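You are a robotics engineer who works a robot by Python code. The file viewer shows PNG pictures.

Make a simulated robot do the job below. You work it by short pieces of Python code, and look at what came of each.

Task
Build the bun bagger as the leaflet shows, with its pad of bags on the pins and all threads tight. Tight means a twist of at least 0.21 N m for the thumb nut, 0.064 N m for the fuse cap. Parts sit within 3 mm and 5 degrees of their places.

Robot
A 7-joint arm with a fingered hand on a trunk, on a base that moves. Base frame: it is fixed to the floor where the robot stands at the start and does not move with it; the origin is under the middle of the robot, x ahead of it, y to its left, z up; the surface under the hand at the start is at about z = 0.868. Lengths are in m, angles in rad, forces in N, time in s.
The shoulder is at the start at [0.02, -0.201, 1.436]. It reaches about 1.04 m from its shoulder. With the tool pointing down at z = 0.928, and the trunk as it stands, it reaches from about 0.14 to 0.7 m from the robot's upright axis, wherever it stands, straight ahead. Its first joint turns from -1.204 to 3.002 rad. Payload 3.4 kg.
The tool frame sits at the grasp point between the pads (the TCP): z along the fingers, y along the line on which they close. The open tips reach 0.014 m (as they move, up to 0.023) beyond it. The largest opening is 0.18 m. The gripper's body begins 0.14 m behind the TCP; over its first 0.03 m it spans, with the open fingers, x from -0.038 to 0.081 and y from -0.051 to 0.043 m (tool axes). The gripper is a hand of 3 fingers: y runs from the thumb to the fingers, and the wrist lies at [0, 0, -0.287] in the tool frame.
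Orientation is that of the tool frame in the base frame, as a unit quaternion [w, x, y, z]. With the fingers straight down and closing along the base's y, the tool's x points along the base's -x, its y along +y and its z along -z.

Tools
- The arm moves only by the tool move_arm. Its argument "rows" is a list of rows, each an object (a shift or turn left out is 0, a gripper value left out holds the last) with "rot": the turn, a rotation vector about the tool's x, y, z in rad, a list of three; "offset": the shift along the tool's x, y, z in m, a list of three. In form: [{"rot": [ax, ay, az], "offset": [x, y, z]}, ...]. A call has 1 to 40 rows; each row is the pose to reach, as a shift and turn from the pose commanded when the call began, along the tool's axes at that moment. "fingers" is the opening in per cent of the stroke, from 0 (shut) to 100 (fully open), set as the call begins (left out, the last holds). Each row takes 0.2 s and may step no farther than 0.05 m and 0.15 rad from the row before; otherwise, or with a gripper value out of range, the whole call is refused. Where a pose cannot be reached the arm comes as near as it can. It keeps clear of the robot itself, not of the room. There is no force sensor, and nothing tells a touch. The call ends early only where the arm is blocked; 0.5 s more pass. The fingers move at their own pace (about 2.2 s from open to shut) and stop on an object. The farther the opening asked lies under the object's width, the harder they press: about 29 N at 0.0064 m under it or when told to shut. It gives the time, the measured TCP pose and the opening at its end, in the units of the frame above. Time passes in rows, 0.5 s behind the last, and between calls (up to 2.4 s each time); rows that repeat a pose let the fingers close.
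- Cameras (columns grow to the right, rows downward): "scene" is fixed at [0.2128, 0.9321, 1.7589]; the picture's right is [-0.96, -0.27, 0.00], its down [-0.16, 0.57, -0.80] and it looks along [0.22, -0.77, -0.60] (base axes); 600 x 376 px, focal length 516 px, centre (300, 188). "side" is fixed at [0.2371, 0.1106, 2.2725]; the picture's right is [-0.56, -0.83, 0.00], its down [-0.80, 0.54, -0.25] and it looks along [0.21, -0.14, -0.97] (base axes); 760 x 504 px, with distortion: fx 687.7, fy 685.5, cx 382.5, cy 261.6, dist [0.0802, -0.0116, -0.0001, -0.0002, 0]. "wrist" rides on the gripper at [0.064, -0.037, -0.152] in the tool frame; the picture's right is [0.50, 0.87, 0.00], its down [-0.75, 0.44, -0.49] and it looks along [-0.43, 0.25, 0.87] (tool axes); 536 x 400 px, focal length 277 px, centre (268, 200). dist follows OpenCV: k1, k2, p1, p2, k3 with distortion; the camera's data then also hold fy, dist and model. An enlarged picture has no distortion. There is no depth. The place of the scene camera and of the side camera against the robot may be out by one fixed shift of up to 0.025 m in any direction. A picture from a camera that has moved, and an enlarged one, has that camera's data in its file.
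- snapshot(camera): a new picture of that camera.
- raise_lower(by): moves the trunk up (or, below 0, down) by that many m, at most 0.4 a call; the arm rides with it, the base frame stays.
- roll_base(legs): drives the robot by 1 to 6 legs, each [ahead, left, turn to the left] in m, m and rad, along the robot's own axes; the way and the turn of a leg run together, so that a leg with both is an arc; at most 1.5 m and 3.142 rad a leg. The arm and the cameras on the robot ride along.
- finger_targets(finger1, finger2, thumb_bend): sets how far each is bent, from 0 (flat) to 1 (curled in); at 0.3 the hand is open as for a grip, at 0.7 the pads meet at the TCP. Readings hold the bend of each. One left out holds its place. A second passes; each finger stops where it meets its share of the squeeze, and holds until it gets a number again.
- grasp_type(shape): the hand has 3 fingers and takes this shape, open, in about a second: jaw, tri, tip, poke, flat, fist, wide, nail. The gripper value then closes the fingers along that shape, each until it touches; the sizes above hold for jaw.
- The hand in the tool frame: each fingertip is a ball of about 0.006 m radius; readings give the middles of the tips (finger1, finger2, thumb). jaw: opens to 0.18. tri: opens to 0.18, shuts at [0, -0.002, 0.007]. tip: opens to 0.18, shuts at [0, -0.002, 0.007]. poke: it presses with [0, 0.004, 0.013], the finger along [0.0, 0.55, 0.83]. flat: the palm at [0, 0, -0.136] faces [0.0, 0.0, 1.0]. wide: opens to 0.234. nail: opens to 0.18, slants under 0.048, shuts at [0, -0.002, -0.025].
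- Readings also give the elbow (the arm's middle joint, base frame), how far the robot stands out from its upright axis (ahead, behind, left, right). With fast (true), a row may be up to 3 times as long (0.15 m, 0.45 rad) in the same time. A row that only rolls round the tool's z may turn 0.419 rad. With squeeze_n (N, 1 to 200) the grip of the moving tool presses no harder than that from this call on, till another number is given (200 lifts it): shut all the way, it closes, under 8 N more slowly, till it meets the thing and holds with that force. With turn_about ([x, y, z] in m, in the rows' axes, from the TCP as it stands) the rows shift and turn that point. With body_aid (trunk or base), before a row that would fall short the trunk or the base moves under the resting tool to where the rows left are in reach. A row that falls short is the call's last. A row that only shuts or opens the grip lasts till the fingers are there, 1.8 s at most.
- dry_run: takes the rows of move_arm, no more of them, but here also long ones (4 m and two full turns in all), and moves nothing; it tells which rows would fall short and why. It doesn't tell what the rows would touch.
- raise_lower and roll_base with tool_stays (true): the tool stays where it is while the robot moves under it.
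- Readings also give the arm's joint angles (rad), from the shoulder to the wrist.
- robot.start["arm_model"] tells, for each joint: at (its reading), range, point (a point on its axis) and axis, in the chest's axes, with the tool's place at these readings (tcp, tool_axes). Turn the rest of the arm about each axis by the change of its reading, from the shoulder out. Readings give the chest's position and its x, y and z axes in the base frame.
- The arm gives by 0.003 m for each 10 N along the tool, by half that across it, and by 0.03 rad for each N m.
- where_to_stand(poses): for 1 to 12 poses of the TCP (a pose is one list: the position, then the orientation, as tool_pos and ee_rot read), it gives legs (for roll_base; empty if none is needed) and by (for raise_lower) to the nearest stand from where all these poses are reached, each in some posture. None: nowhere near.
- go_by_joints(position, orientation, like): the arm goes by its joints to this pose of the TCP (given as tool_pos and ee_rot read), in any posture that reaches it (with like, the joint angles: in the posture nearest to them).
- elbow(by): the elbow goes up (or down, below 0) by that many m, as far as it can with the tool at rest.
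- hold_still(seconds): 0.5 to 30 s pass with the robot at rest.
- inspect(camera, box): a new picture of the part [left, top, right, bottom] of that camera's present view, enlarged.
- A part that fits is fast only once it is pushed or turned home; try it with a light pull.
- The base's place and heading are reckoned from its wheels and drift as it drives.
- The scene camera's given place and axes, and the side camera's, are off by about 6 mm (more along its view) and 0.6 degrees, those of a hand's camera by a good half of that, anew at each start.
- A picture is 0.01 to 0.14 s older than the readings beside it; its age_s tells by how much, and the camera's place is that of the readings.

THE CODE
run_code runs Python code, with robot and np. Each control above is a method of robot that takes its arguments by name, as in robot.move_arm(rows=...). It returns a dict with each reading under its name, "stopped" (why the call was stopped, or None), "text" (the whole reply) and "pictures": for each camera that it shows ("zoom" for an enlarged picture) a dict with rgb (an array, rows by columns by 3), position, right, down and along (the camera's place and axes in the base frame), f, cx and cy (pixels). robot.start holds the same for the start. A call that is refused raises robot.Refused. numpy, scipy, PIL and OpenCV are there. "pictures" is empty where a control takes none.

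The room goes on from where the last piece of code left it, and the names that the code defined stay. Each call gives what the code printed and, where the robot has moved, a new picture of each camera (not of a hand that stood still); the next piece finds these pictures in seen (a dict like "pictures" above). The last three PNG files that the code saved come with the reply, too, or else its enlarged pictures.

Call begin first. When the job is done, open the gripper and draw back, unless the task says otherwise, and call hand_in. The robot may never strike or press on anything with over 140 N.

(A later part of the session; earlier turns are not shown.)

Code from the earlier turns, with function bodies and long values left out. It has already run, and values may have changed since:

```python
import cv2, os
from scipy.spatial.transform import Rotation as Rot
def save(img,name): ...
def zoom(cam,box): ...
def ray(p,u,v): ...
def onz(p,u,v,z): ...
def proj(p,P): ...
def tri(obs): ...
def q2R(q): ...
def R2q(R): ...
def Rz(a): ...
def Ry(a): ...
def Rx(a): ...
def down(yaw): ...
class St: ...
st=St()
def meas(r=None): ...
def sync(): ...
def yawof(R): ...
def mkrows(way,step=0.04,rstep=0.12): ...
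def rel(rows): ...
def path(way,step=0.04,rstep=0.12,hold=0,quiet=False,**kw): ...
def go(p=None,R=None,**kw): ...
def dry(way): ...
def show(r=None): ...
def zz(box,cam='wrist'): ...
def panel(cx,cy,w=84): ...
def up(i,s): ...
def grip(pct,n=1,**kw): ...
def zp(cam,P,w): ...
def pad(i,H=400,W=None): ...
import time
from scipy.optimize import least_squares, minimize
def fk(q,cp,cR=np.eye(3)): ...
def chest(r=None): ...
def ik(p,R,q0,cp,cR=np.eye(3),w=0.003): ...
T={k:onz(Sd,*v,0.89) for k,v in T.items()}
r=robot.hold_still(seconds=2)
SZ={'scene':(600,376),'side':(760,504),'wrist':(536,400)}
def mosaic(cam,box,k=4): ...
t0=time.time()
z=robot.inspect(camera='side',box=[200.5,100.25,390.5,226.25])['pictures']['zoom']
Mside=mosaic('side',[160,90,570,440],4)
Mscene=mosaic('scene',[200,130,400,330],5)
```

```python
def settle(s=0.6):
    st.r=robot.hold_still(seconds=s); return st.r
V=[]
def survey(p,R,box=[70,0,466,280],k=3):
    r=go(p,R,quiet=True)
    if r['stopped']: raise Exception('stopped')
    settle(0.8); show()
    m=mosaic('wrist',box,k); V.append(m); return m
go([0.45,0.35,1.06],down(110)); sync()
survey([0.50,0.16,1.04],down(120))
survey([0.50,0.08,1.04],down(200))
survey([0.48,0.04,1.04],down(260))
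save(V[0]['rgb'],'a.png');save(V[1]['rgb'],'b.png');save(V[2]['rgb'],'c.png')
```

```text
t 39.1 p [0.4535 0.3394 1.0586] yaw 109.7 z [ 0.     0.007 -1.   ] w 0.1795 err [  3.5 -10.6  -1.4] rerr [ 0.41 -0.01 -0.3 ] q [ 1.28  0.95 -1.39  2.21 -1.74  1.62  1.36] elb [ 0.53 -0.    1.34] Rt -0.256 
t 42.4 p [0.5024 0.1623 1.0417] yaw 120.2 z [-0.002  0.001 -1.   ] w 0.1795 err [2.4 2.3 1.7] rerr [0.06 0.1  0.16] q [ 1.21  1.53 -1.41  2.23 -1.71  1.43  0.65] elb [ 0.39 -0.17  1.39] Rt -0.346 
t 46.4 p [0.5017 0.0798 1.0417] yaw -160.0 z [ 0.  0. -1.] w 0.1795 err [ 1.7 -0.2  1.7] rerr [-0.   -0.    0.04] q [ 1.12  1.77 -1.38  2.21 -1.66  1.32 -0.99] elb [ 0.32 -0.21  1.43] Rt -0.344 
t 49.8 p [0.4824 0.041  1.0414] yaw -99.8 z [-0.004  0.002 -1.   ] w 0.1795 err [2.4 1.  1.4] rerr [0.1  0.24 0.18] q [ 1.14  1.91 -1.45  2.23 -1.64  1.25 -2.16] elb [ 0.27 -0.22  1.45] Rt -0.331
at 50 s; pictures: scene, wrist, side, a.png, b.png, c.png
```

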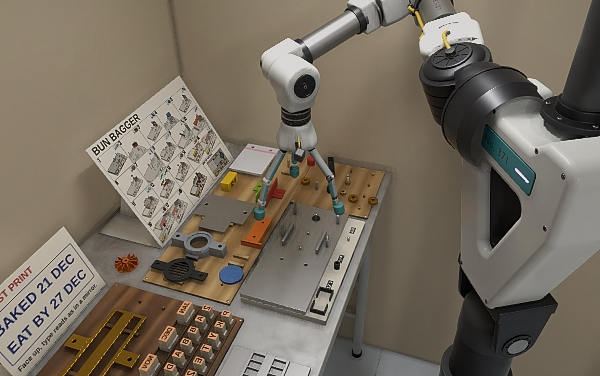

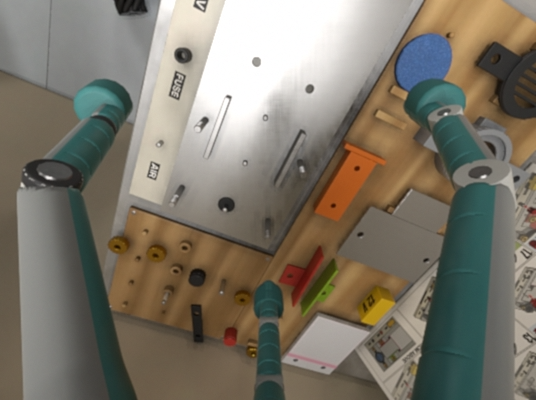

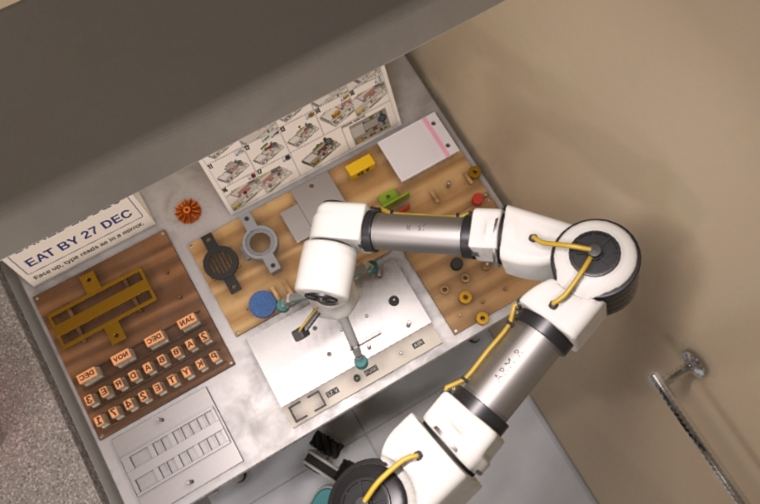

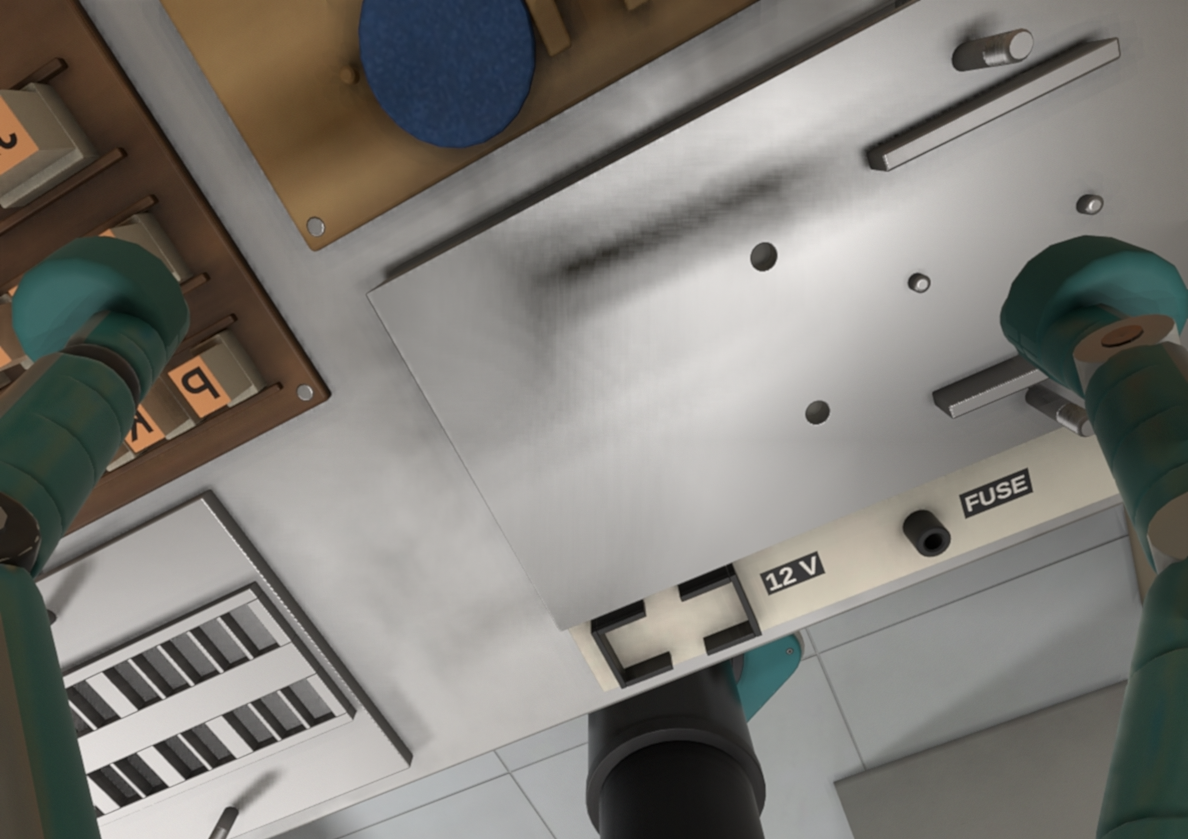

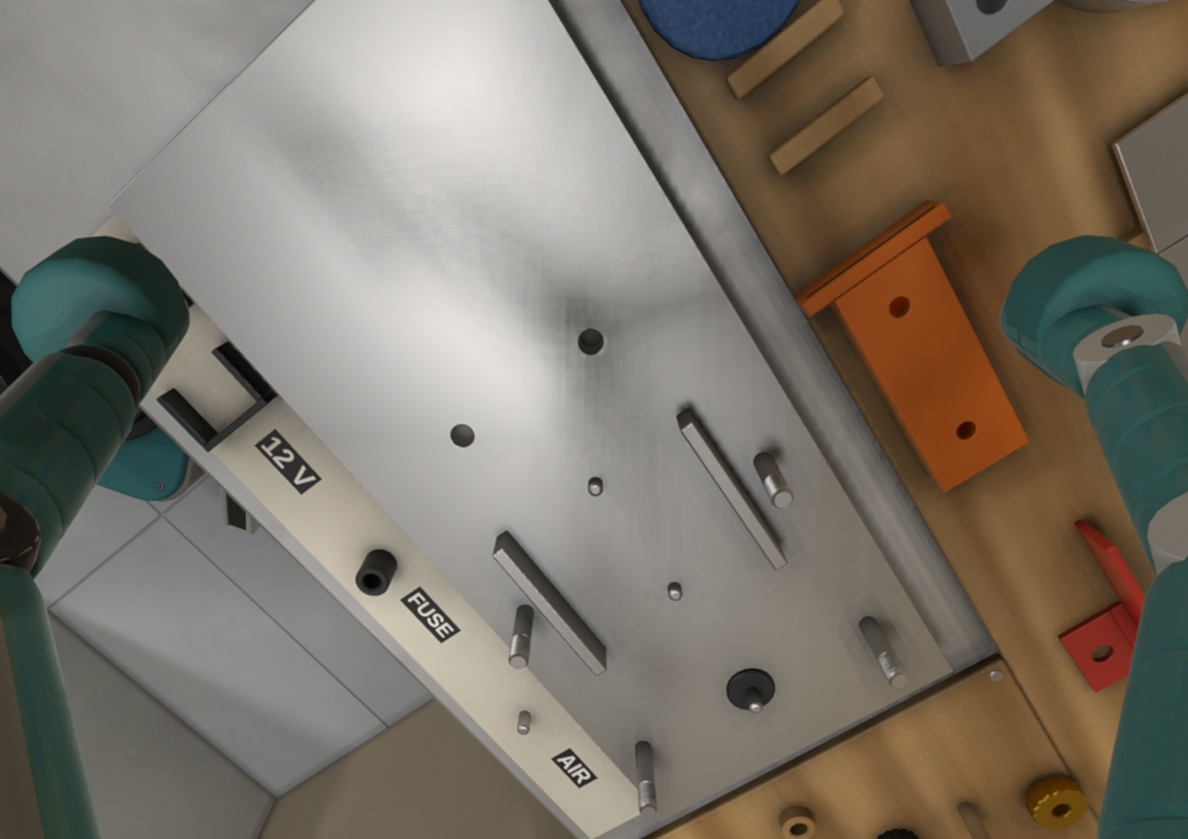

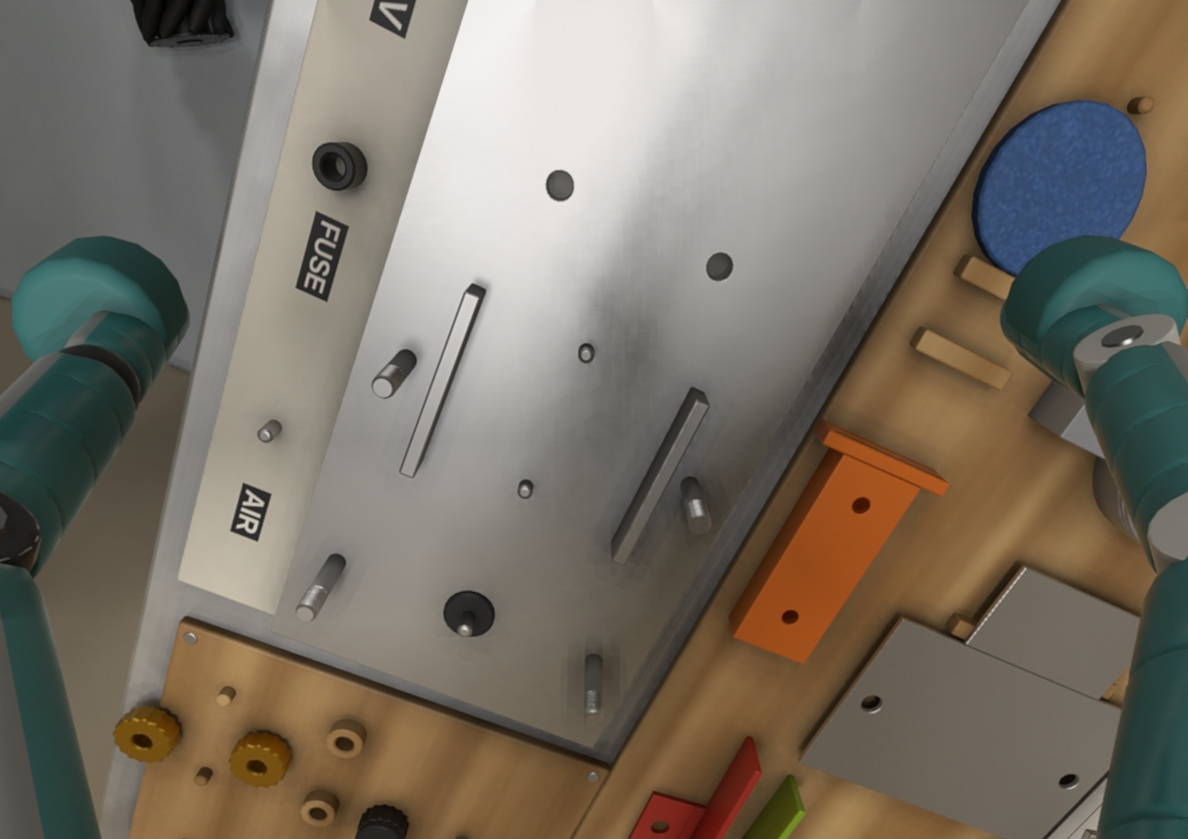

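```python
def show(r=None):
    r=r or st.r
    p,R=meas(r)
    print('t',r['clock'],'p',np.round(p,4),'yaw %.1f'%(yawof(R)%360),'z',np.round(R[:,2],3),'w',r['width'],'err',np.round((p-st.p)*1000,1),'rerr',np.round(np.degrees(Rot.from_matrix(R@st.R.T).as_rotvec()),2),'q',np.round(r['joint angles'],2),'elb',np.round(r['elbow'],2),'STOP:'+str(r['stopped']) if r['stopped'] else '')
survey([0.46,-0.02,1.02],down(150))
survey([0.46,-0.01,1.03],down(80))
survey([0.46,0.00,1.02],down(10))
survey([0.52,0.02,1.02],Ry(-20)@down(40))
survey([0.46,0.02,1.02],Rx(-20)@down(120))
survey([0.44,0.02,1.02],Ry(15)@down(120))
save(V[3]['rgb'],'a.png');save(V[4]['rgb'],'b.png');save(V[5]['rgb'],'c.png')
```

```text
t 54.8 p [ 0.4618 -0.0196  1.0222] yaw 150.1 z [ 0.001 -0.004 -1.   ] w 0.1795 err [1.8 0.4 2.2] rerr [-0.25 -0.05  0.09] q [ 1.15  2.06 -1.59  2.2  -1.65  1.14 -0.42] elb [ 0.22 -0.23  1.46] 
t 58.3 p [ 0.462  -0.0108  1.0321] yaw 80.3 z [ 0.001 -0.002 -1.   ] w 0.1795 err [ 2.  -0.8  2.1] rerr [-0.09 -0.07  0.34] q [ 1.22  2.05 -1.61  2.22 -1.66  1.2   0.82] elb [ 0.22 -0.23  1.46] 
t 61.6 p [4.6180e-01 3.0000e-04 1.0213e+00] yaw 10.4 z [-0.002 -0.    -1.   ] w 0.1795 err [1.8 0.3 1.3] rerr [-0.01  0.11  0.44] q [ 1.23  2.01 -1.64  2.22 -1.69  1.19  2.09] elb [ 0.23 -0.23  1.45] 
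t 64.2 p [0.5228 0.0205 1.0227] yaw 42.0 z [ 0.342 -0.    -0.94 ] w 0.1795 err [2.8 0.5 2.7] rerr [-0.11  0.    0.23] q [ 1.29  2.02 -1.71  2.35 -2.08  0.99  1.83] elb [ 0.23 -0.23  1.45] 
t 68.1 p [0.462  0.0217 1.0206] yaw 121.8 z [-0.006 -0.342 -0.94 ] w 0.1795 err [2.  1.7 0.6] rerr [0.01 0.4  0.14] q [ 1.05  1.66 -1.43  2.31 -1.94  1.59  0.65] elb [ 0.35 -0.19  1.42] 
t 70.4 p [0.4431 0.0198 1.0212] yaw 119.4 z [-0.258 -0.007 -0.966] w 0.1795 err [ 3.1 -0.2  1.2] rerr [-0.36 -0.04  0.24] q [ 1.09  1.85 -1.53  2.09 -1.5   1.34  0.16] elb [ 0.29 -0.21  1.45]
at 70 s; pictures: scene, wrist, side, a.png, b.png, c.png
```

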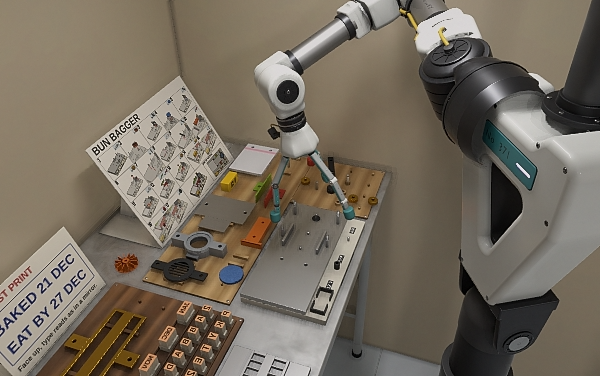

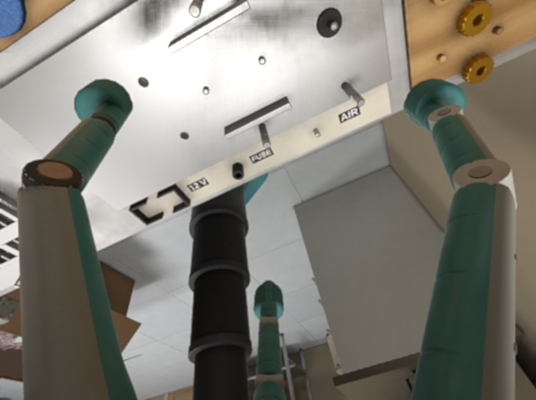

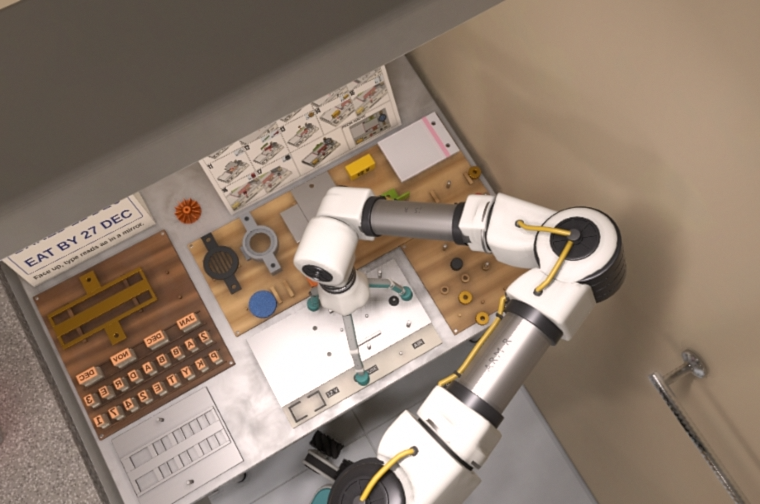

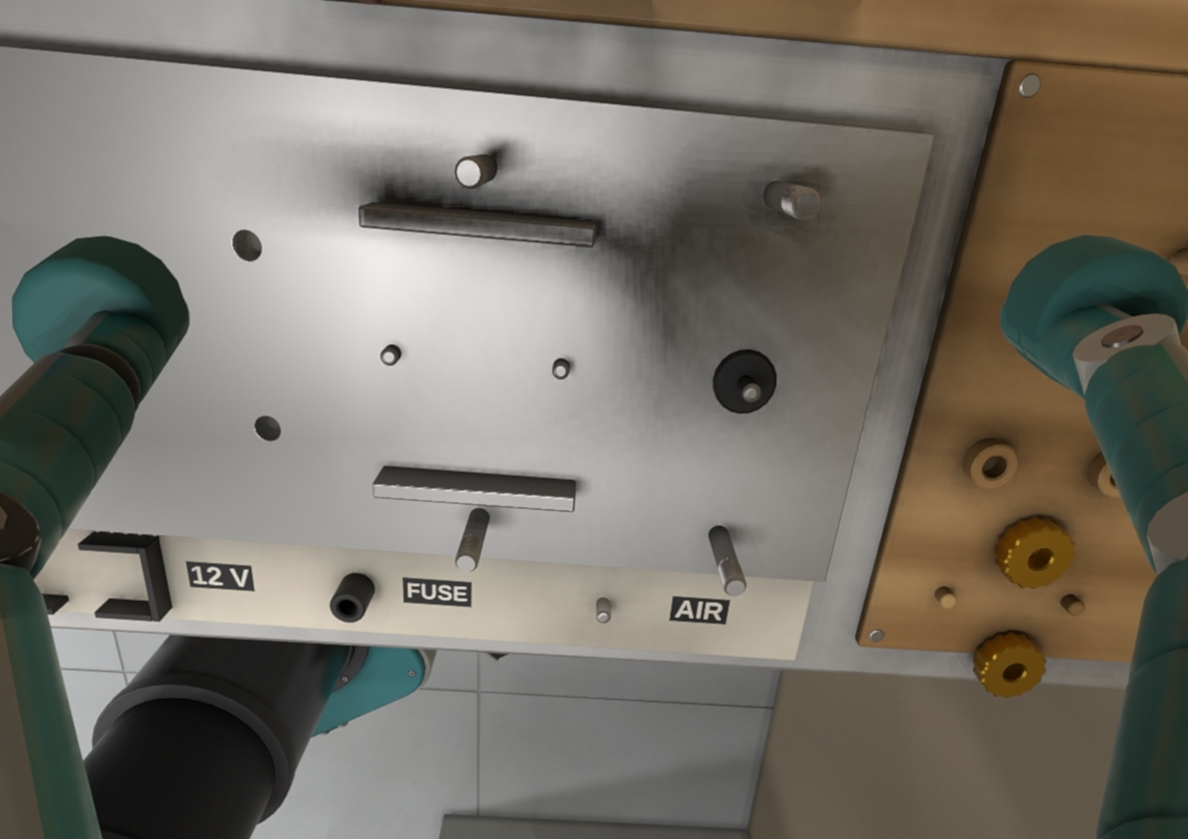

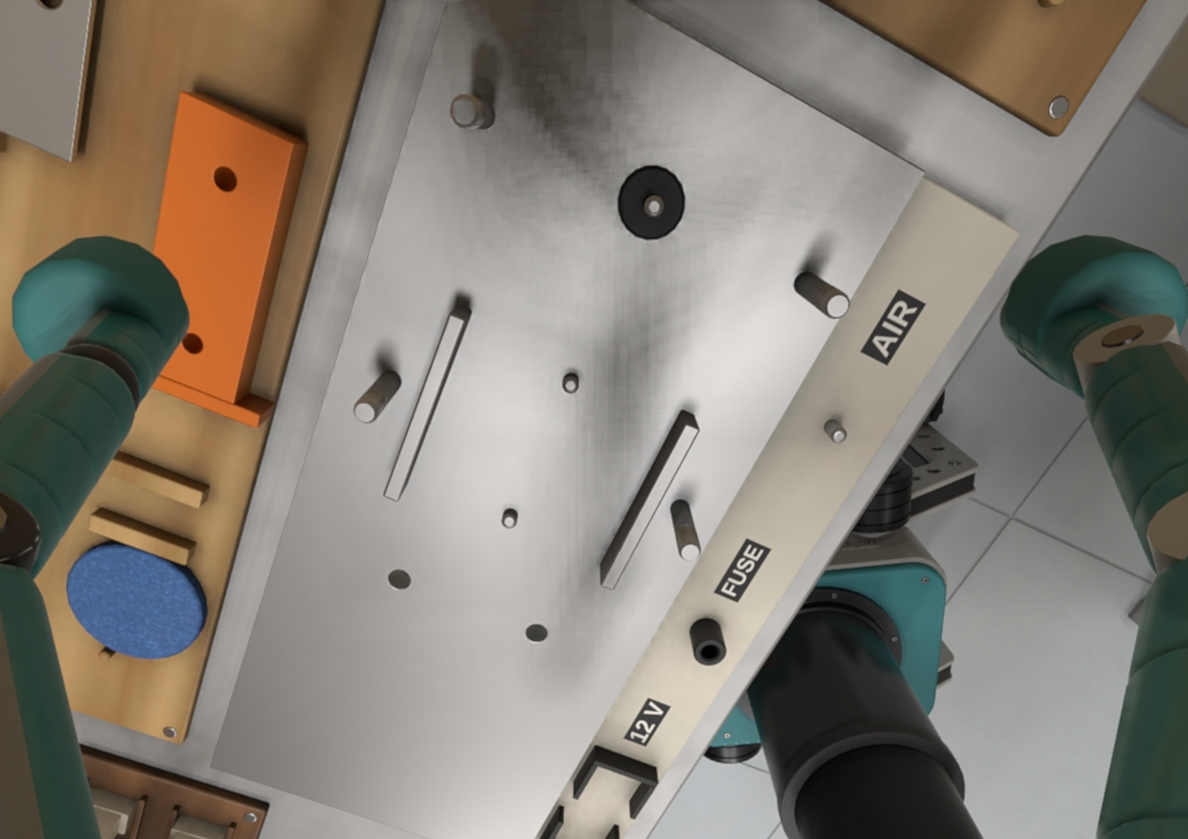

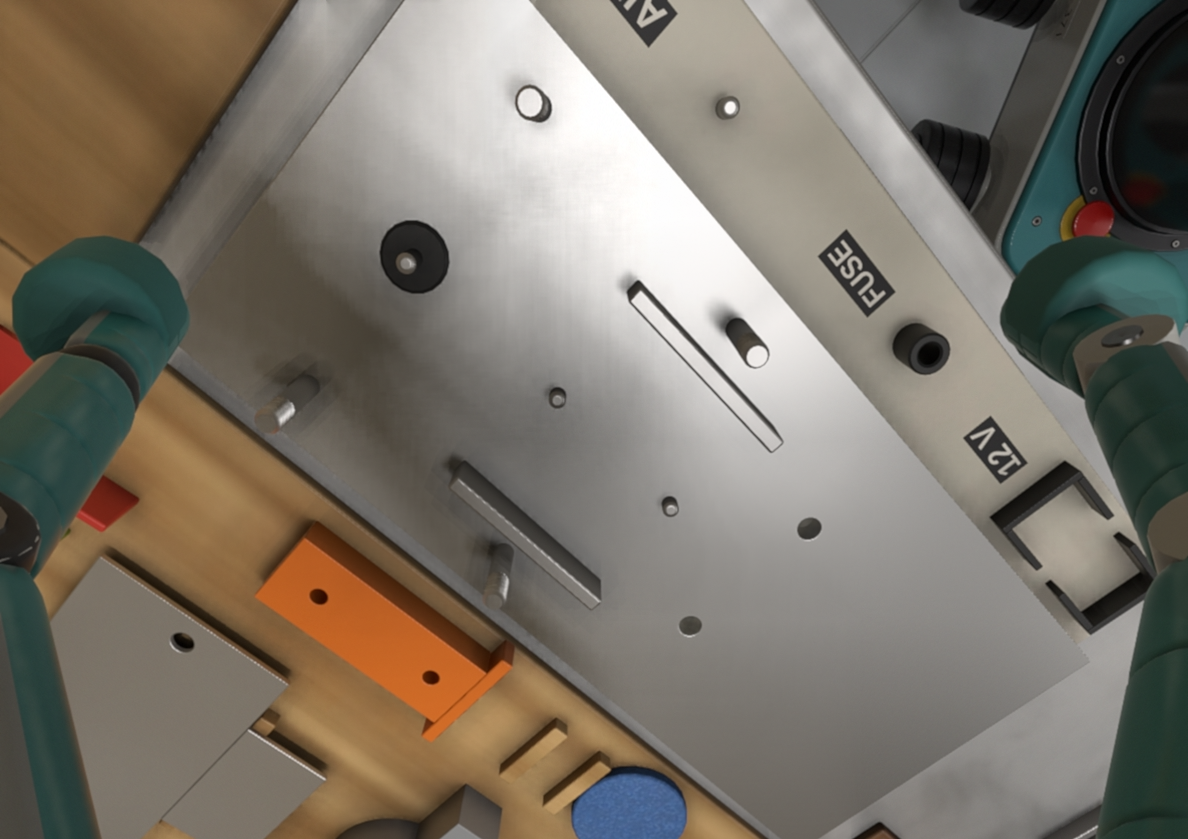

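```python
st.p=st.p+np.array([0.0022,0.0004,0.0017]); st.R=Rot.from_rotvec(np.radians([-0.07,0.08,0.2])).as_matrix()@st.R
OBS={0:dict(h1=(763,256),h2=(817,412),s1=(1020,44),peg1=(921,283),peg2=(1094,204),fuse=(932,540),scA=(315,226),scB=(305,392)),
1:dict(h1=(590,341),h2=(462,435),s1=(783,497),s2=(518,659),peg1=(595,489),peg2=(675,593),shaft=(755,706),s3=(898,680),s4=(647,804),air=(523,728),fuse=(374,579),d1=(899,306),d2=(966,429),scC=(996,675)),
2:dict(h1=(719,266),h2=(559,185),s1=(700,524),s2=(382,388),s4=(305,612),s3=(592,709),peg1=(586,355),peg2=(525,492),shaft=(464,629),air=(265,434),fuse=(333,166),d1=(861,505),d2=(790,616),scC=(593,776),scD=(190,638)),
3:dict(h1=(246,245),h2=(267,428),s1=(468,172),s2=(465,562),s3=(803,202),s4=(735,586),peg1=(389,355),peg2=(561,370),shaft=(751,393),air=(603,616),fuse=(348,604),scC=(1029,85),scD=(876,635)),
4:dict(h1=(399,579),h2=(536,633),s1=(364,411),s2=(689,551),s3=(465,111),s4=(837,305),peg1=(509,520),peg2=(570,384),shaft=(654,206),air=(838,435),fuse=(709,652),d1=(193,343),d2=(225,178),scD=(1058,106),scA=(169,732),scB=(250,817)),
5:dict(h1=(690,625),h2=(809,528),s1=(494,598),s2=(757,355),s3=(268,420),s4=(530,102),peg1=(671,508),peg2=(557,399),shaft=(405,263),air=(730,106),fuse=(929,353),d1=(430,677),d2=(318,596))}
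def camR(p): 
    M=np.array([p['right'],p['down'],p['along']]).T; u,s,vt=np.linalg.svd(M); return u@vt
def withpose(p,pos,R):
    q=dict(p); q.update(position=pos,right=R[:,0],down=R[:,1],along=R[:,2]); return q
def corr(p,c,n=None):
    R=camR(p); pos=np.array(p['position'])+R@c[:3]; R=R@Rot.from_rotvec(c[3:6]).as_matrix()
    if n is not None:
        tp=p['tool'][0]; dR=Rot.from_rotvec(n[3:]).as_matrix(); pos=tp+dR@(pos-tp)+n[:3]; R=dR@R
    return withpose(p,pos,R)
def BA(OBS,V,sp=0.0005,sr=0.002,spx=1.0):
    names=sorted({k for o in OBS.values() for k in o if sum(k in oo for oo in OBS.values())>1}); vs=sorted(OBS)
    X0=np.array([tri([(V[i],*OBS[i][k]) for i in vs if k in OBS[i]])[0] for k in names])
    def un(x): return x[:6],x[6:6+6*len(vs)].reshape(-1,6),x[6+6*len(vs):].reshape(-1,3)
    def f(x,full=False):
        c,N,X=un(x); res=[]
        for j,i in enumerate(vs):
            p=corr(V[i],c,N[j]); ks=[k for k in OBS[i] if k in names]
            res.append(((proj(p,X[[names.index(k) for k in ks]])-np.array([OBS[i][k] for k in ks]))/spx).ravel())
        if full: return res
        return np.concatenate(res+[(N[:,:3]/sp).ravel(),(N[:,3:]/sr).ravel(),c[:3]/0.005,c[3:]/0.01])
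    s=least_squares(f,np.r_[np.zeros(6+6*len(vs)),X0.ravel()],x_scale=0.001,loss='soft_l1',f_scale=2)
    c,N,X=un(s.x); cov=np.linalg.inv(s.jac.T@s.jac)
    print('c mm',np.round(c[:3]*1000,2),'deg',np.round(np.degrees(c[3:]),3),'sd',np.round(np.sqrt(np.diag(cov)[:3])*1000,2),np.round(np.degrees(np.sqrt(np.diag(cov)[3:6])),3))
    for j,i in enumerate(vs): print(i,np.round(N[j,:3]*1000,2),np.round(np.degrees(N[j,3:]),2),'rms px %.2f'%(spx*np.sqrt(np.mean(f(s.x,True)[j]**2))))
    return c,dict(zip(vs,N)),dict(zip(names,X))
CW,NV,F=BA(OBS,V)
for k,v in F.items(): print(k,np.round(v,4))
for m in V[:4]:
    p,R=m['tool']; print(np.round(R.T@(m['position']-p),4),np.round(R.T@camR(m),4).ravel())
```

```text
c mm [-0.12 -2.78 -1.75] deg [0.057 0.014 0.154] sd [0.57 2.62 4.5 ] [0.128 0.129 0.188]
0 [ 0.   -0.27  0.14] [-0.07  0.04  0.01] rms px 0.33
1 [-0.19  0.41 -0.08] [ 0.06  0.05 -0.08] rms px 1.17
2 [ 0.33  0.31 -0.07] [-0.01 -0.06  0.01] rms px 1.25
3 [-0.05 -0.04  0.06] [ 0.05 -0.02 -0.01] rms px 0.57
4 [-0.69  0.19  0.03] [-0.03  0.02  0.07] rms px 0.44
5 [ 0.57 -0.68 -0.08] [-0.01 -0.04 -0.01] rms px 0.57
air [ 0.3719 -0.0238  0.8878]
d1 [0.6013 0.0268 0.8824]
d2 [ 0.5981 -0.03    0.8821]
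fuse [0.3802 0.0757 0.8937]
h1 [0.5094 0.0902 0.8889]
h2 [0.4497 0.095  0.8892]
peg1 [0.476  0.0477 0.8947]
peg2 [ 0.4714 -0.0091  0.8948]
s1 [0.5313 0.0131 0.9266]
s2 [0.4159 0.0227 0.9271]
s3 [ 0.524  -0.0764  0.929 ]
s4 [ 0.4084 -0.067   0.9301]
scA [0.5945 0.2233 0.8666]
scB [0.5494 0.2653 0.8666]
scC [ 0.5535 -0.1579  0.8661]
scD [ 0.3489 -0.144   0.8656]
shaft [ 0.4662 -0.0716  0.9038]
[ 0.0662 -0.0372 -0.1506] [ 5.009e-01 -7.530e-01 -4.267e-01  8.655e-01  4.361e-01  2.464e-01
  5.000e-04 -4.928e-01  8.702e-01]
[ 0.066  -0.0367 -0.1523] [ 0.5006 -0.7523 -0.4283  0.8657  0.4356  0.2467  0.001  -0.4942  0.8693]
[ 0.0635 -0.0376 -0.1516] [ 4.993e-01 -7.533e-01 -4.280e-01  8.664e-01  4.343e-01  2.463e-01
  3.000e-04 -4.939e-01  8.695e-01]
[ 0.0656 -0.0372 -0.1516] [ 0.5004 -0.7531 -0.4271  0.8658  0.4364  0.2449  0.002  -0.4923  0.8704]
at 70 s; pictures: none, as the robot has not moved
```

```python
from scipy.ndimage import map_coordinates, gaussian_filter
def ortho(p,c,half=0.012,res=0.0001,halfy=None):
    # picture up = +x, left = +y
    hy=halfy or half
    n=int(round(2*half/res)); m=int(round(2*hy/res))
    gx=c[0]+half-(np.arange(n)+.5)*res; gy=c[1]+hy-(np.arange(m)+.5)*res
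    X,Y=np.meshgrid(gx,gy,indexing='ij')
    uv=proj(p,np.stack([X.ravel(),Y.ravel(),np.full(X.size,c[2])],1)).astype(np.float32)-0.5
    return cv2.remap(p['rgb'],uv[:,0].reshape(n,m),uv[:,1].reshape(n,m),cv2.INTER_CUBIC)
def circfit(p,c,r,search=0.002,rtol=0.0006,arc=None,sign=0):
    uv=proj(p,c)[0]; sc=p['f']/np.linalg.norm(c-p['position']); m=int((r+search+0.003)*sc*1.6)+8
    H,W=p['rgb'].shape[:2]; x0,y0=max(int(uv[0])-m,0),max(int(uv[1])-m,0)
    im=p['rgb'][y0:int(uv[1])+m,x0:int(uv[0])+m].astype(np.float32)
    im=cv2.GaussianBlur(np.sqrt(im+4),(0,0),0.6)
    th=np.radians(np.arange(0,360,6.) if arc is None else np.asarray(arc,float)); U=np.stack([np.cos(th),np.sin(th),0*th],1); d=1.0/sc
    def sc_(x):
        cc=c+np.array([x[0],x[1],0]); rr=r+x[2]
        a=proj(p,cc+U*(rr+d))-0.5-[x0,y0]; b=proj(p,cc+U*(rr-d))-0.5-[x0,y0]
        g=np.stack([map_coordinates(im[...,k],a.T[::-1],order=1,mode='nearest')-map_coordinates(im[...,k],b.T[::-1],order=1,mode='nearest') for k in range(3)],1)
        v=np.linalg.norm(g,axis=1) if sign==0 else np.maximum(sign*g.sum(1),0)
        return -np.mean(np.sqrt(v+0.05))+(max(abs(x[2])-rtol,0)*1e3)
    g=np.arange(-search,search+1e-9,max(min(0.0004,d*1.2),search/12))
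    best=min(((sc_([a,b,0]),a,b) for a in g for b in g))
    s=minimize(lambda x:sc_(x*1e-3),np.array([best[1],best[2],0])*1e3,method='Nelder-Mead',options=dict(initial_simplex=np.array([best[1],best[2],0])*1e3+np.vstack([np.zeros(3),np.eye(3)*0.25]),xatol=0.01,fatol=1e-4))
    return c+np.array([s.x[0],s.x[1],0])*1e-3, r+s.x[2]*1e-3, -s.fun
def drawc(img,c0,half,res,c,r,col=(255,0,0),halfy=None):
    hy=halfy or half
    u=(c0[1]+hy-c[1])/res-0.5; v=(c0[0]+half-c[0])/res-0.5
    for a in np.arange(0,360,15): cv2.circle(img,(int(round(u+r/res*np.cos(np.radians(a)))),int(round(v+r/res*np.sin(np.radians(a))))),1,col,-1)
RAD=dict(h1=0.0044,h2=0.0044,s1=0.0033,s2=0.0033,s3=0.0033,s4=0.0033,fuse=0.004,d1=0.0034,d2=0.0034,scC=0.003,scD=0.003,scA=0.003,peg1=0.0018,peg2=0.0018,air=0.002,shaft=0.002)
rows=[];AUTO={}
for i,m in enumerate(V):
    p=corr(m,CW); row=[]; AUTO[i]={}
    for k,r_ in RAD.items():
        uv=proj(p,F[k])[0]; H,W=p['rgb'].shape[:2]
        o=ortho(p,F[k],0.008,0.00016)
        if 15<uv[0]<W-15 and 15<uv[1]<H-15:
            c,rr,s=circfit(p,F[k],r_,0.0016); drawc(o,F[k],0.008,0.00016,c,rr); AUTO[i][k]=(proj(p,c)[0]-0.5,rr,s)
        row.append(o)
    rows.append(np.hstack(row))
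save(np.vstack(rows),'a.png')
for k in RAD: print(k,[round(AUTO[i][k][1]*1000,2) for i in AUTO if k in AUTO[i]])
```

```text
h1 [np.float64(4.54), np.float64(4.54), np.float64(4.54), np.float64(4.52), np.float64(4.4), np.float64(4.42), np.float64(4.44), np.float64(4.54), np.float64(4.53)]
h2 [np.float64(4.48), np.float64(4.49), np.float64(4.58), np.float64(4.43), np.float64(4.32), np.float64(4.42), np.float64(4.44), np.float64(4.49), np.float64(4.45)]
s1 [np.float64(3.22), np.float64(3.37), np.float64(3.47), np.float64(3.07), np.float64(3.27), np.float64(3.62), np.float64(3.65), np.float64(3.44), np.float64(3.31)]
s2 [np.float64(2.7), np.float64(3.3), np.float64(3.35), np.float64(2.9), np.float64(3.28), np.float64(3.32), np.float64(2.7), np.float64(2.91), np.float64(3.13)]
s3 [np.float64(2.7), np.float64(2.7), np.float64(3.3), np.float64(3.36), np.float64(3.73), np.float64(3.38)]
s4 [np.float64(3.13), np.float64(3.39), np.float64(3.23), np.float64(3.22), np.float64(3.4), np.float64(3.32), np.float64(3.26)]
fuse [np.float64(3.4), np.float64(3.4), np.float64(4.14), np.float64(3.4), np.float64(3.4), np.float64(4.16), np.float64(3.4), np.float64(3.4)]
d1 [np.float64(3.64), np.float64(3.52), np.float64(3.47), np.float64(3.46), np.float64(3.49), np.float64(3.7)]
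d2 [np.float64(3.57), np.float64(3.48), np.float64(3.6), np.float64(3.48), np.float64(3.53)]
scC [np.float64(3.05), np.float64(3.0), np.float64(2.94), np.float64(3.49)]
scD [np.float64(3.07), np.float64(2.9), np.float64(2.9), np.float64(2.96), np.float64(2.4)]
scA [np.float64(2.83), np.float64(2.63), np.float64(2.92)]
peg1 [np.float64(1.83), np.float64(1.82), np.float64(1.72), np.float64(1.79), np.float64(1.81), np.float64(1.9), np.float64(1.84), np.float64(1.62), np.float64(1.81)]
peg2 [np.float64(1.9), np.float64(1.93), np.float64(1.88), np.float64(1.73), np.float64(1.72), np.float64(1.81), np.float64(1.2), np.float64(1.74), np.float64(1.75)]
air [np.float64(2.58), np.float64(1.84), np.float64(1.9), np.float64(1.88), np.float64(1.69), np.float64(1.9), np.float64(1.92)]
shaft [np.float64(1.4), np.float64(1.4), np.float64(2.18), np.float64(1.58), np.float64(2.3), np.float64(2.16), np.float64(2.01)]
at 70 s; pictures: a.png
```

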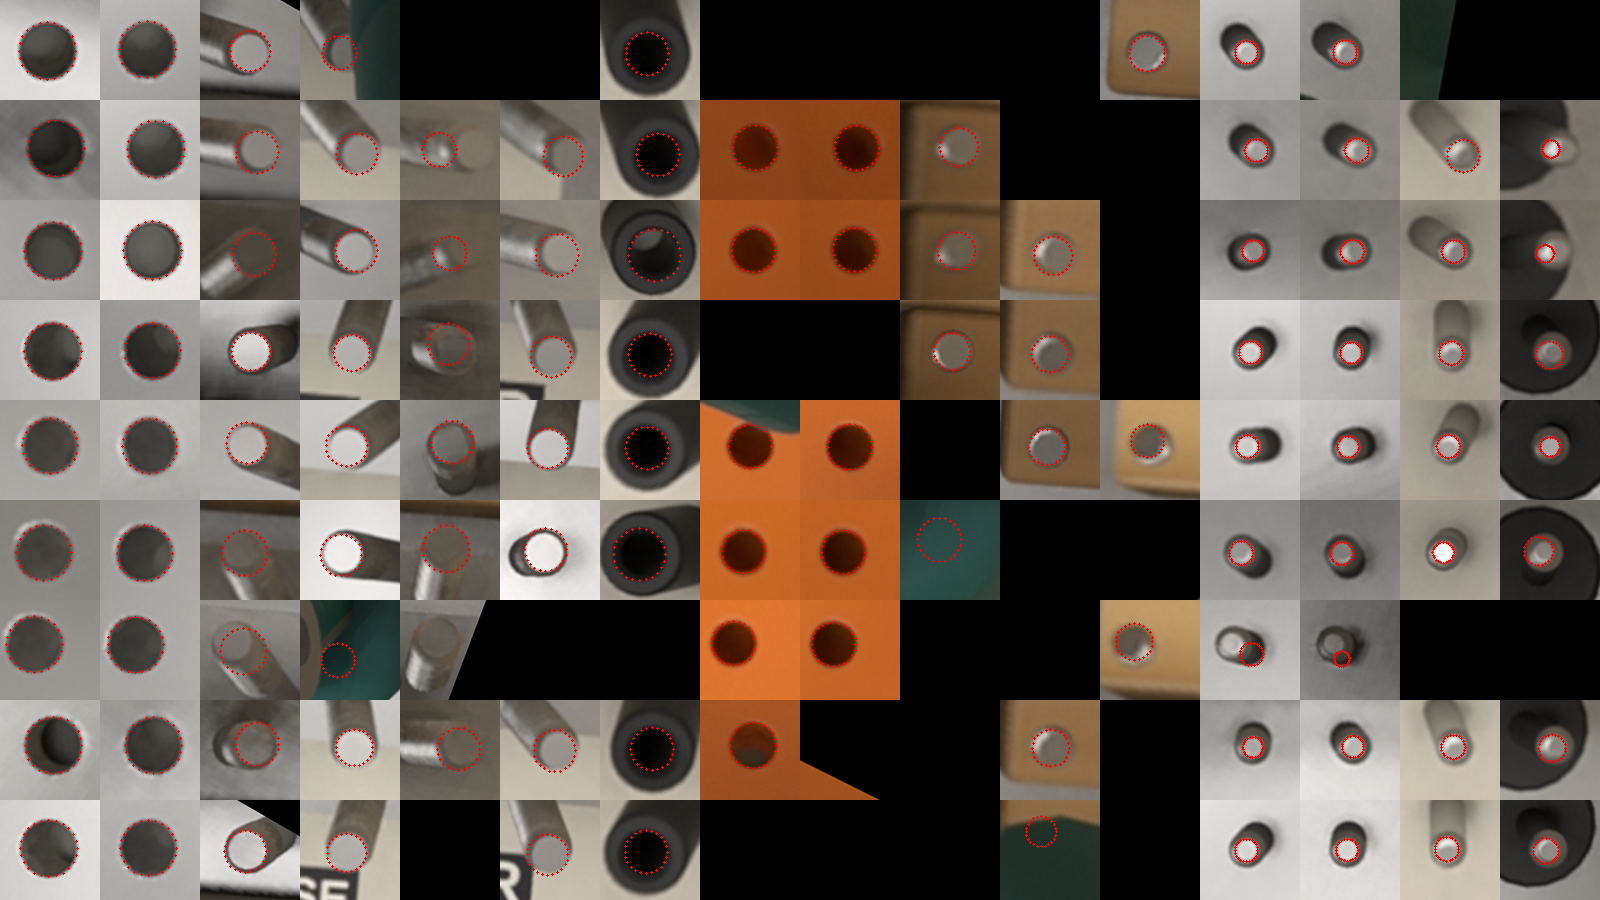

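```python
RAD['fuse']=0.0034
bad={0:['s2'],1:['s3','shaft','air'],2:['s3','shaft','fuse'],3:['s3'],4:['d1'],5:['scC','fuse'],6:['s1','s2','peg1','peg2','s3','h1','h2','d1','d2'],7:['s3','d1'],8:['scD']}
OBS2={i:{k:tuple(v[0]+0.5) for k,v in AUTO[i].items() if k not in bad[i]} for i in AUTO}
for k in ['h1','h2','d1','d2']:
    p=corr(V[6],CW); c,rr,s=circfit(p,F[k]+[0.001,0.0024,0],RAD[k],0.0016); OBS2[6][k]=tuple(proj(p,c)[0])
CW,NV,F=BA(OBS2,V,sp=0.0005,sr=0.001,spx=0.5)
for k,v in F.items(): print(k,np.round(v,4))
Ms=[];
for m in V:
    p,R=m['tool']; Ms.append(np.r_[R.T@(m['position']-p),Rot.from_matrix(R.T@camR(m)).as_rotvec()])
Ms=np.array(Ms); print(np.round(Ms,4)); print(Ms.mean(0),Ms.std(0))
```

```text
c mm [-0.43 -1.55 -3.  ] deg [0.202 0.085 0.006] sd [0.38 0.69 0.92] [0.066 0.083 0.127]
0 [-0.2  -0.16 -0.  ] [-0.03  0.01 -0.04] rms px 0.47
1 [-0.05  0.56 -0.26] [ 0.04  0.02 -0.03] rms px 0.37
2 [ 0.67  0.33 -0.02] [ 0.03 -0.03  0.03] rms px 0.50
3 [0.39 0.3  0.04] [ 0.01 -0.02  0.02] rms px 0.23
4 [-0.51  0.47 -0.1 ] [-0.01  0.    0.03] rms px 0.48
5 [ 0.91 -0.46  0.16] [-0.02 -0.04 -0.03] rms px 0.80
6 [-0.06 -1.62  0.09] [ 0.   -0.01  0.02] rms px 0.28
7 [-0.56  0.28 -0.03] [-0.02  0.    0.02] rms px 0.44
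8 [-0.37 -0.38  0.12] [ 0.02  0.06 -0.02] rms px 0.36
air [ 0.3725 -0.0238  0.8897]
d1 [0.6017 0.0274 0.8841]
d2 [ 0.5984 -0.0294  0.8841]
fuse [0.3803 0.0755 0.8959]
h1 [0.5095 0.0904 0.8905]
h2 [0.4499 0.095  0.8906]
peg1 [0.4761 0.048  0.8969]
peg2 [ 0.4717 -0.0087  0.8967]
s1 [0.5315 0.0135 0.9293]
s2 [0.4163 0.0227 0.9297]
s3 [ 0.525  -0.0762  0.9311]
s4 [ 0.409  -0.0665  0.9333]
scA [0.5943 0.2233 0.8684]
scC [ 0.5545 -0.1578  0.8671]
scD [ 0.3495 -0.1437  0.8671]
shaft [ 0.4666 -0.0709  0.9061]
[[ 0.0662 -0.0372 -0.1506 -0.4667 -0.2698  1.0219]
 [ 0.066  -0.0367 -0.1523 -0.468  -0.2712  1.022 ]
 [ 0.0635 -0.0376 -0.1516 -0.4678 -0.2707  1.0236]
 [ 0.0656 -0.0372 -0.1516 -0.4654 -0.2709  1.0221]
 [ 0.0642 -0.0393 -0.1515 -0.4671 -0.2692  1.0226]
 [ 0.0641 -0.0369 -0.1519 -0.4659 -0.269   1.025 ]
 [ 0.0641 -0.0369 -0.1506 -0.4674 -0.2679  1.0218]
 [ 0.0662 -0.0388 -0.1524 -0.4648 -0.2684  1.0249]
 [ 0.0655 -0.0382 -0.1526 -0.4652 -0.2734  1.0229]]
[ 0.06505295 -0.03765823 -0.15167249 -0.46648274 -0.27004065  1.02296765] [0.00100714 0.00087412 0.00069057 0.00111349 0.00159674 0.00117868]
at 70 s; pictures: none, as the robot has not moved
```

```python
CM=[([0.50,0.16,1.04],down(120)),([0.50,0.08,1.04],down(200)),([0.48,0.04,1.04],down(260)),([0.46,-0.02,1.02],down(150)),([0.46,-0.01,1.03],down(80)),([0.46,0.00,1.02],down(10)),([0.52,0.02,1.02],Ry(-20)@down(40)),([0.46,0.02,1.02],Rx(-20)@down(120)),([0.44,0.02,1.02],Ry(15)@down(120))]
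MP=Ms.mean(0)[:3]; MR=Rot.from_rotvec(Ms.mean(0)[3:]).as_matrix()
def camtool(m):
    R=camR(m)@MR.T; return np.array(m['position'])-R@MP,R
A=[]
for i,m in enumerate(V):
    pc_,Rc_=camtool(m); true=pc_+NV[i][:3]
    A.append(np.r_[true-CM[i][0],true-m['tool'][0],NV[i][:3],pc_-CM[i][0],np.degrees(Rot.from_matrix(Rc_@CM[i][1].T).as_rotvec())/1000]*1000)
A=np.array(A); np.set_printoptions(linewidth=200,suppress=True); print(np.round(A,2)); print(np.round(A.mean(0),2)); print(np.round(A.std(0),2))
for i in range(3):
    r=settle(0.5); z=robot.inspect(camera='wrist',box=[0,0,268,200])['pictures']['zoom']; print(r['tool_pos'],r['ee_rot'],z['position'],z['along'],r['robot x, y, heading'],r['joint angles'])
```

```text
[[ 2.34  0.85  0.58 -0.06 -1.45 -1.12 -0.2  -0.16 -0.    2.54  1.01  0.59  0.06  0.11  0.22]
 [ 2.66 -0.42  2.2   0.96 -0.22  0.5  -0.05  0.56 -0.26  2.71 -0.97  2.46 -0.06  0.08  0.08]
 [ 2.92 -0.42  1.38  0.52 -1.42 -0.02  0.67  0.33 -0.02  2.25 -0.75  1.4   0.03  0.19  0.14]
 [ 2.52  0.2   2.17  0.72 -0.2  -0.03  0.39  0.3   0.04  2.13 -0.1   2.13 -0.17 -0.07  0.12]
 [ 3.1   0.15  1.8   1.1   0.95 -0.3  -0.51  0.47 -0.1   3.61 -0.33  1.9  -0.1  -0.02  0.38]
 [ 3.41  0.65  1.58  1.61  0.35  0.28  0.91 -0.46  0.16  2.5   1.11  1.42 -0.01  0.2   0.34]
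 [ 2.94  0.2   1.73  0.14 -0.3  -0.97 -0.06 -1.62  0.09  3.    1.82  1.65 -0.12  0.11  0.34]
 [ 3.33  1.57  1.28  1.33 -0.13  0.68 -0.56  0.28 -0.03  3.89  1.29  1.31 -0.11  0.29  0.09]
 [ 3.88 -0.2   2.06  0.78  0.    0.86 -0.37 -0.38  0.12  4.25  0.18  1.94 -0.2  -0.1   0.15]]
[ 3.01  0.29  1.64  0.79 -0.27 -0.01  0.02 -0.08 -0.    2.99  0.36  1.64 -0.08  0.09  0.21]
[0.45 0.61 0.49 0.51 0.72 0.65 0.49 0.65 0.12 0.72 0.92 0.52 0.08 0.13 0.11]
[0.4431, 0.0198, 1.0212] [0.068, 0.859, -0.494, -0.111] [ 0.5463 -0.0165  1.1518] [-0.6366  0.2424 -0.7321] [0.0717, 0.3193, 0.461] [1.087, 1.847, -1.529, 2.091, -1.504, 1.342, 0.157]
[0.4431, 0.0198, 1.0212] [0.068, 0.859, -0.494, -0.111] [ 0.5464 -0.0165  1.1518] [-0.6367  0.2424 -0.7321] [0.0717, 0.3193, 0.461] [1.087, 1.847, -1.529, 2.091, -1.504, 1.342, 0.157]
[0.4431, 0.0198, 1.0212] [0.068, 0.859, -0.494, -0.111] [ 0.5463 -0.0165  1.1518] [-0.6366  0.2424 -0.7321] [0.0717, 0.3193, 0.461] [1.087, 1.847, -1.529, 2.091, -1.504, 1.342, 0.157]
at 72 s; pictures: scene, wrist, side, 198_zoom.png, 200_zoom.png, 202_zoom.png
```

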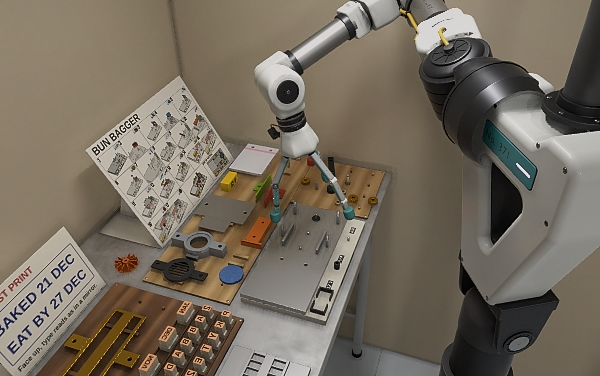

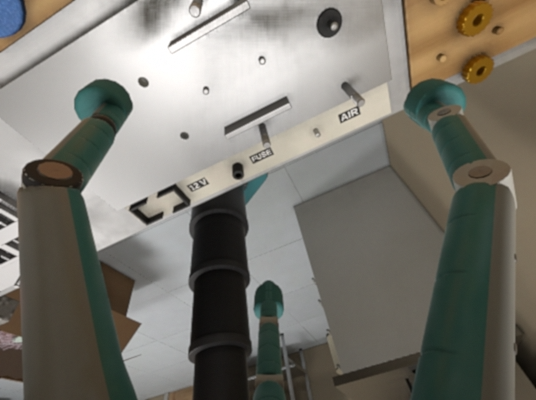

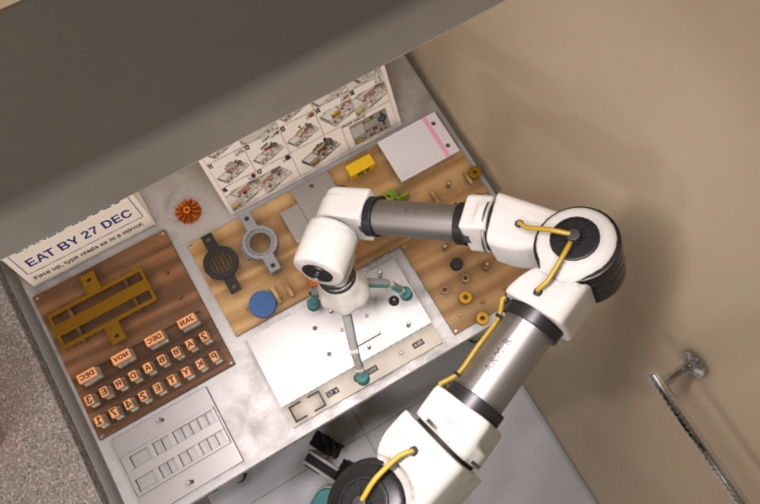

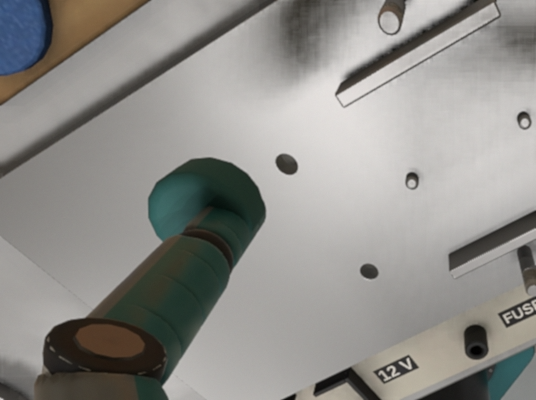

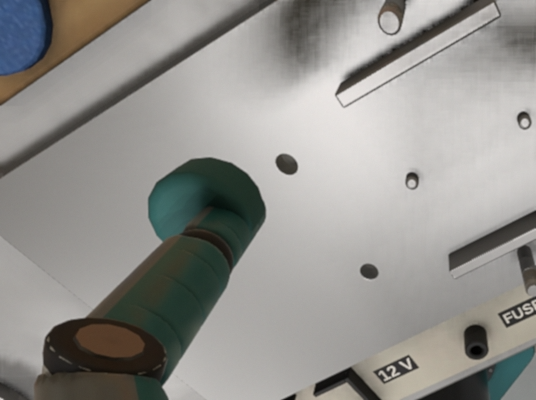

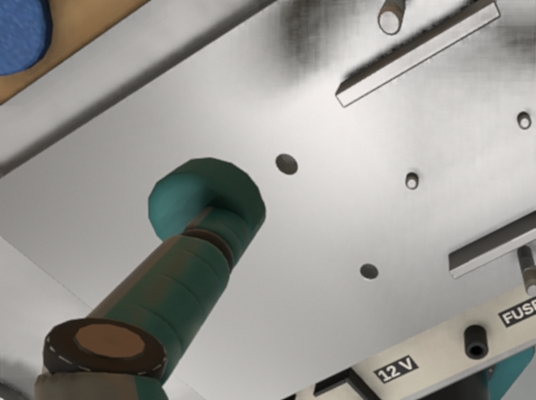

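```python
OS=dict(h1=(617,953),h2=(674,1057),peg1=(725,959),peg2=(825,904),s1=(718,818),s2=(833,1021),s3=(877,728),s4=(994,929),shaft=(934,839),air=(961,1053),fuse=(785,1152),d1=(625,738),d2=(721,684),scA=(309,969),scC=(975,626),scD=(1181,963))
OC=dict(h1=(409,643),h2=(528,674),peg1=(501,587),peg2=(540,513),s1=(410,472),s2=(638,523),s3=(474,356),s4=(691,404),shaft=(581,422),air=(742,537),fuse=(685,664),d1=(270,533),d2=(313,462),scC=(465,354),scD=(827,429))
def pnp(m,O):
    ks=list(O); X=np.array([F[k] for k in ks]); uv=np.array([O[k] for k in ks])+0.5
    s=least_squares(lambda c:np.r_[(proj(corr(m,c),X)-uv).ravel(),c[:3]/0.015,c[3:]/0.012],np.zeros(6),x_scale=0.001,loss='soft_l1')
    print(np.round(s.x,4),np.round(s.fun[:-6].reshape(-1,2),1).tolist()); return s.x
CS=dict(side=pnp(Mside,OS),scene=pnp(Mscene,OC)); CS['wrist']=CW
def cal(m): return corr(m,CS[m['cam']])
st.p=st.p+np.array([0.0002,0,0])
V2=[]
def survey2(p,R,box=[70,0,466,280],k=3):
    r=go(p,R,quiet=True)
    if r['stopped']: raise Exception('stopped')
    settle(0.6); show()
    m=mosaic('wrist',box,k); V2.append(m); return m
go([0.55,0.12,1.03],down(60))
survey2([0.68,0.17,1.0],down(-20))
survey2([0.70,0.12,1.0],down(60))
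survey2([0.78,0.22,1.0],down(-10))
save(V2[0]['rgb'],'a.png');save(V2[1]['rgb'],'b.png');save(V2[2]['rgb'],'c.png')
```

```text
[-0.0052 -0.0112  0.0229  0.0021  0.0038  0.003 ] [[0.3, 0.2], [0.6, 0.7], [-0.5, -0.1], [-0.6, -0.7], [-0.1, -1.3], [-0.1, 0.2], [-0.3, -1.0], [0.2, 0.5], [-0.4, 0.1], [0.6, -0.1], [-0.0, 0.2], [-0.1, 0.7], [0.4, -0.3], [0.5, -0.5], [-0.4, 0.2], [-0.0, 0.4]]
[-0.0086 -0.0027  0.0164 -0.0007 -0.0006  0.0121] [[-0.0, 0.8], [0.6, -0.0], [0.1, -0.6], [0.4, -0.8], [-0.1, -1.9], [-1.7, -0.4], [-0.6, 3.0], [0.2, -0.0], [0.1, -0.4], [0.4, 0.5], [-0.5, 0.4], [0.2, 0.1], [0.3, 0.6], [-0.2, -0.9], [-0.0, 0.7]]
t 75.0 p [0.5499 0.1199 1.0309] yaw 59.7 z [ 0.005 -0.001 -1.   ] w 0.1795 err [-0.1 -0.1  0.9] rerr [-0.08 -0.31 -0.25] q [ 1.12  1.58 -1.37  2.08 -1.7   1.35  1.51] elb [ 0.38 -0.18  1.4 ] 
t 78.5 p [0.6791 0.17   0.9999] yaw 340.0 z [-0.003 -0.006 -1.   ] w 0.1795 err [-0.9  0.  -0.1] rerr [-0.32  0.17 -0.04] q [ 1.23  1.26 -1.45  1.62 -1.69  1.38  2.76] elb [ 0.47 -0.1   1.36] 
t 82.1 p [0.7    0.1188 0.9997] yaw 59.6 z [-0.003 -0.006 -1.   ] w 0.1795 err [ 0.  -1.2 -0.3] rerr [-0.37  0.18 -0.41] q [ 1.24  1.33 -1.47  1.55 -1.66  1.35  1.23] elb [ 0.45 -0.12  1.37] 
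t 85.5 p [0.7793 0.2203 1.0002] yaw 349.8 z [-0.002  0.    -1.   ] w 0.1795 err [-0.7  0.3  0.2] rerr [ 0.01  0.11 -0.21] q [ 1.27  1.   -1.4   1.21 -1.7   1.43  2.42] elb [ 0.52 -0.02  1.34]
at 85 s; pictures: scene, wrist, side, a.png, b.png, c.png
```

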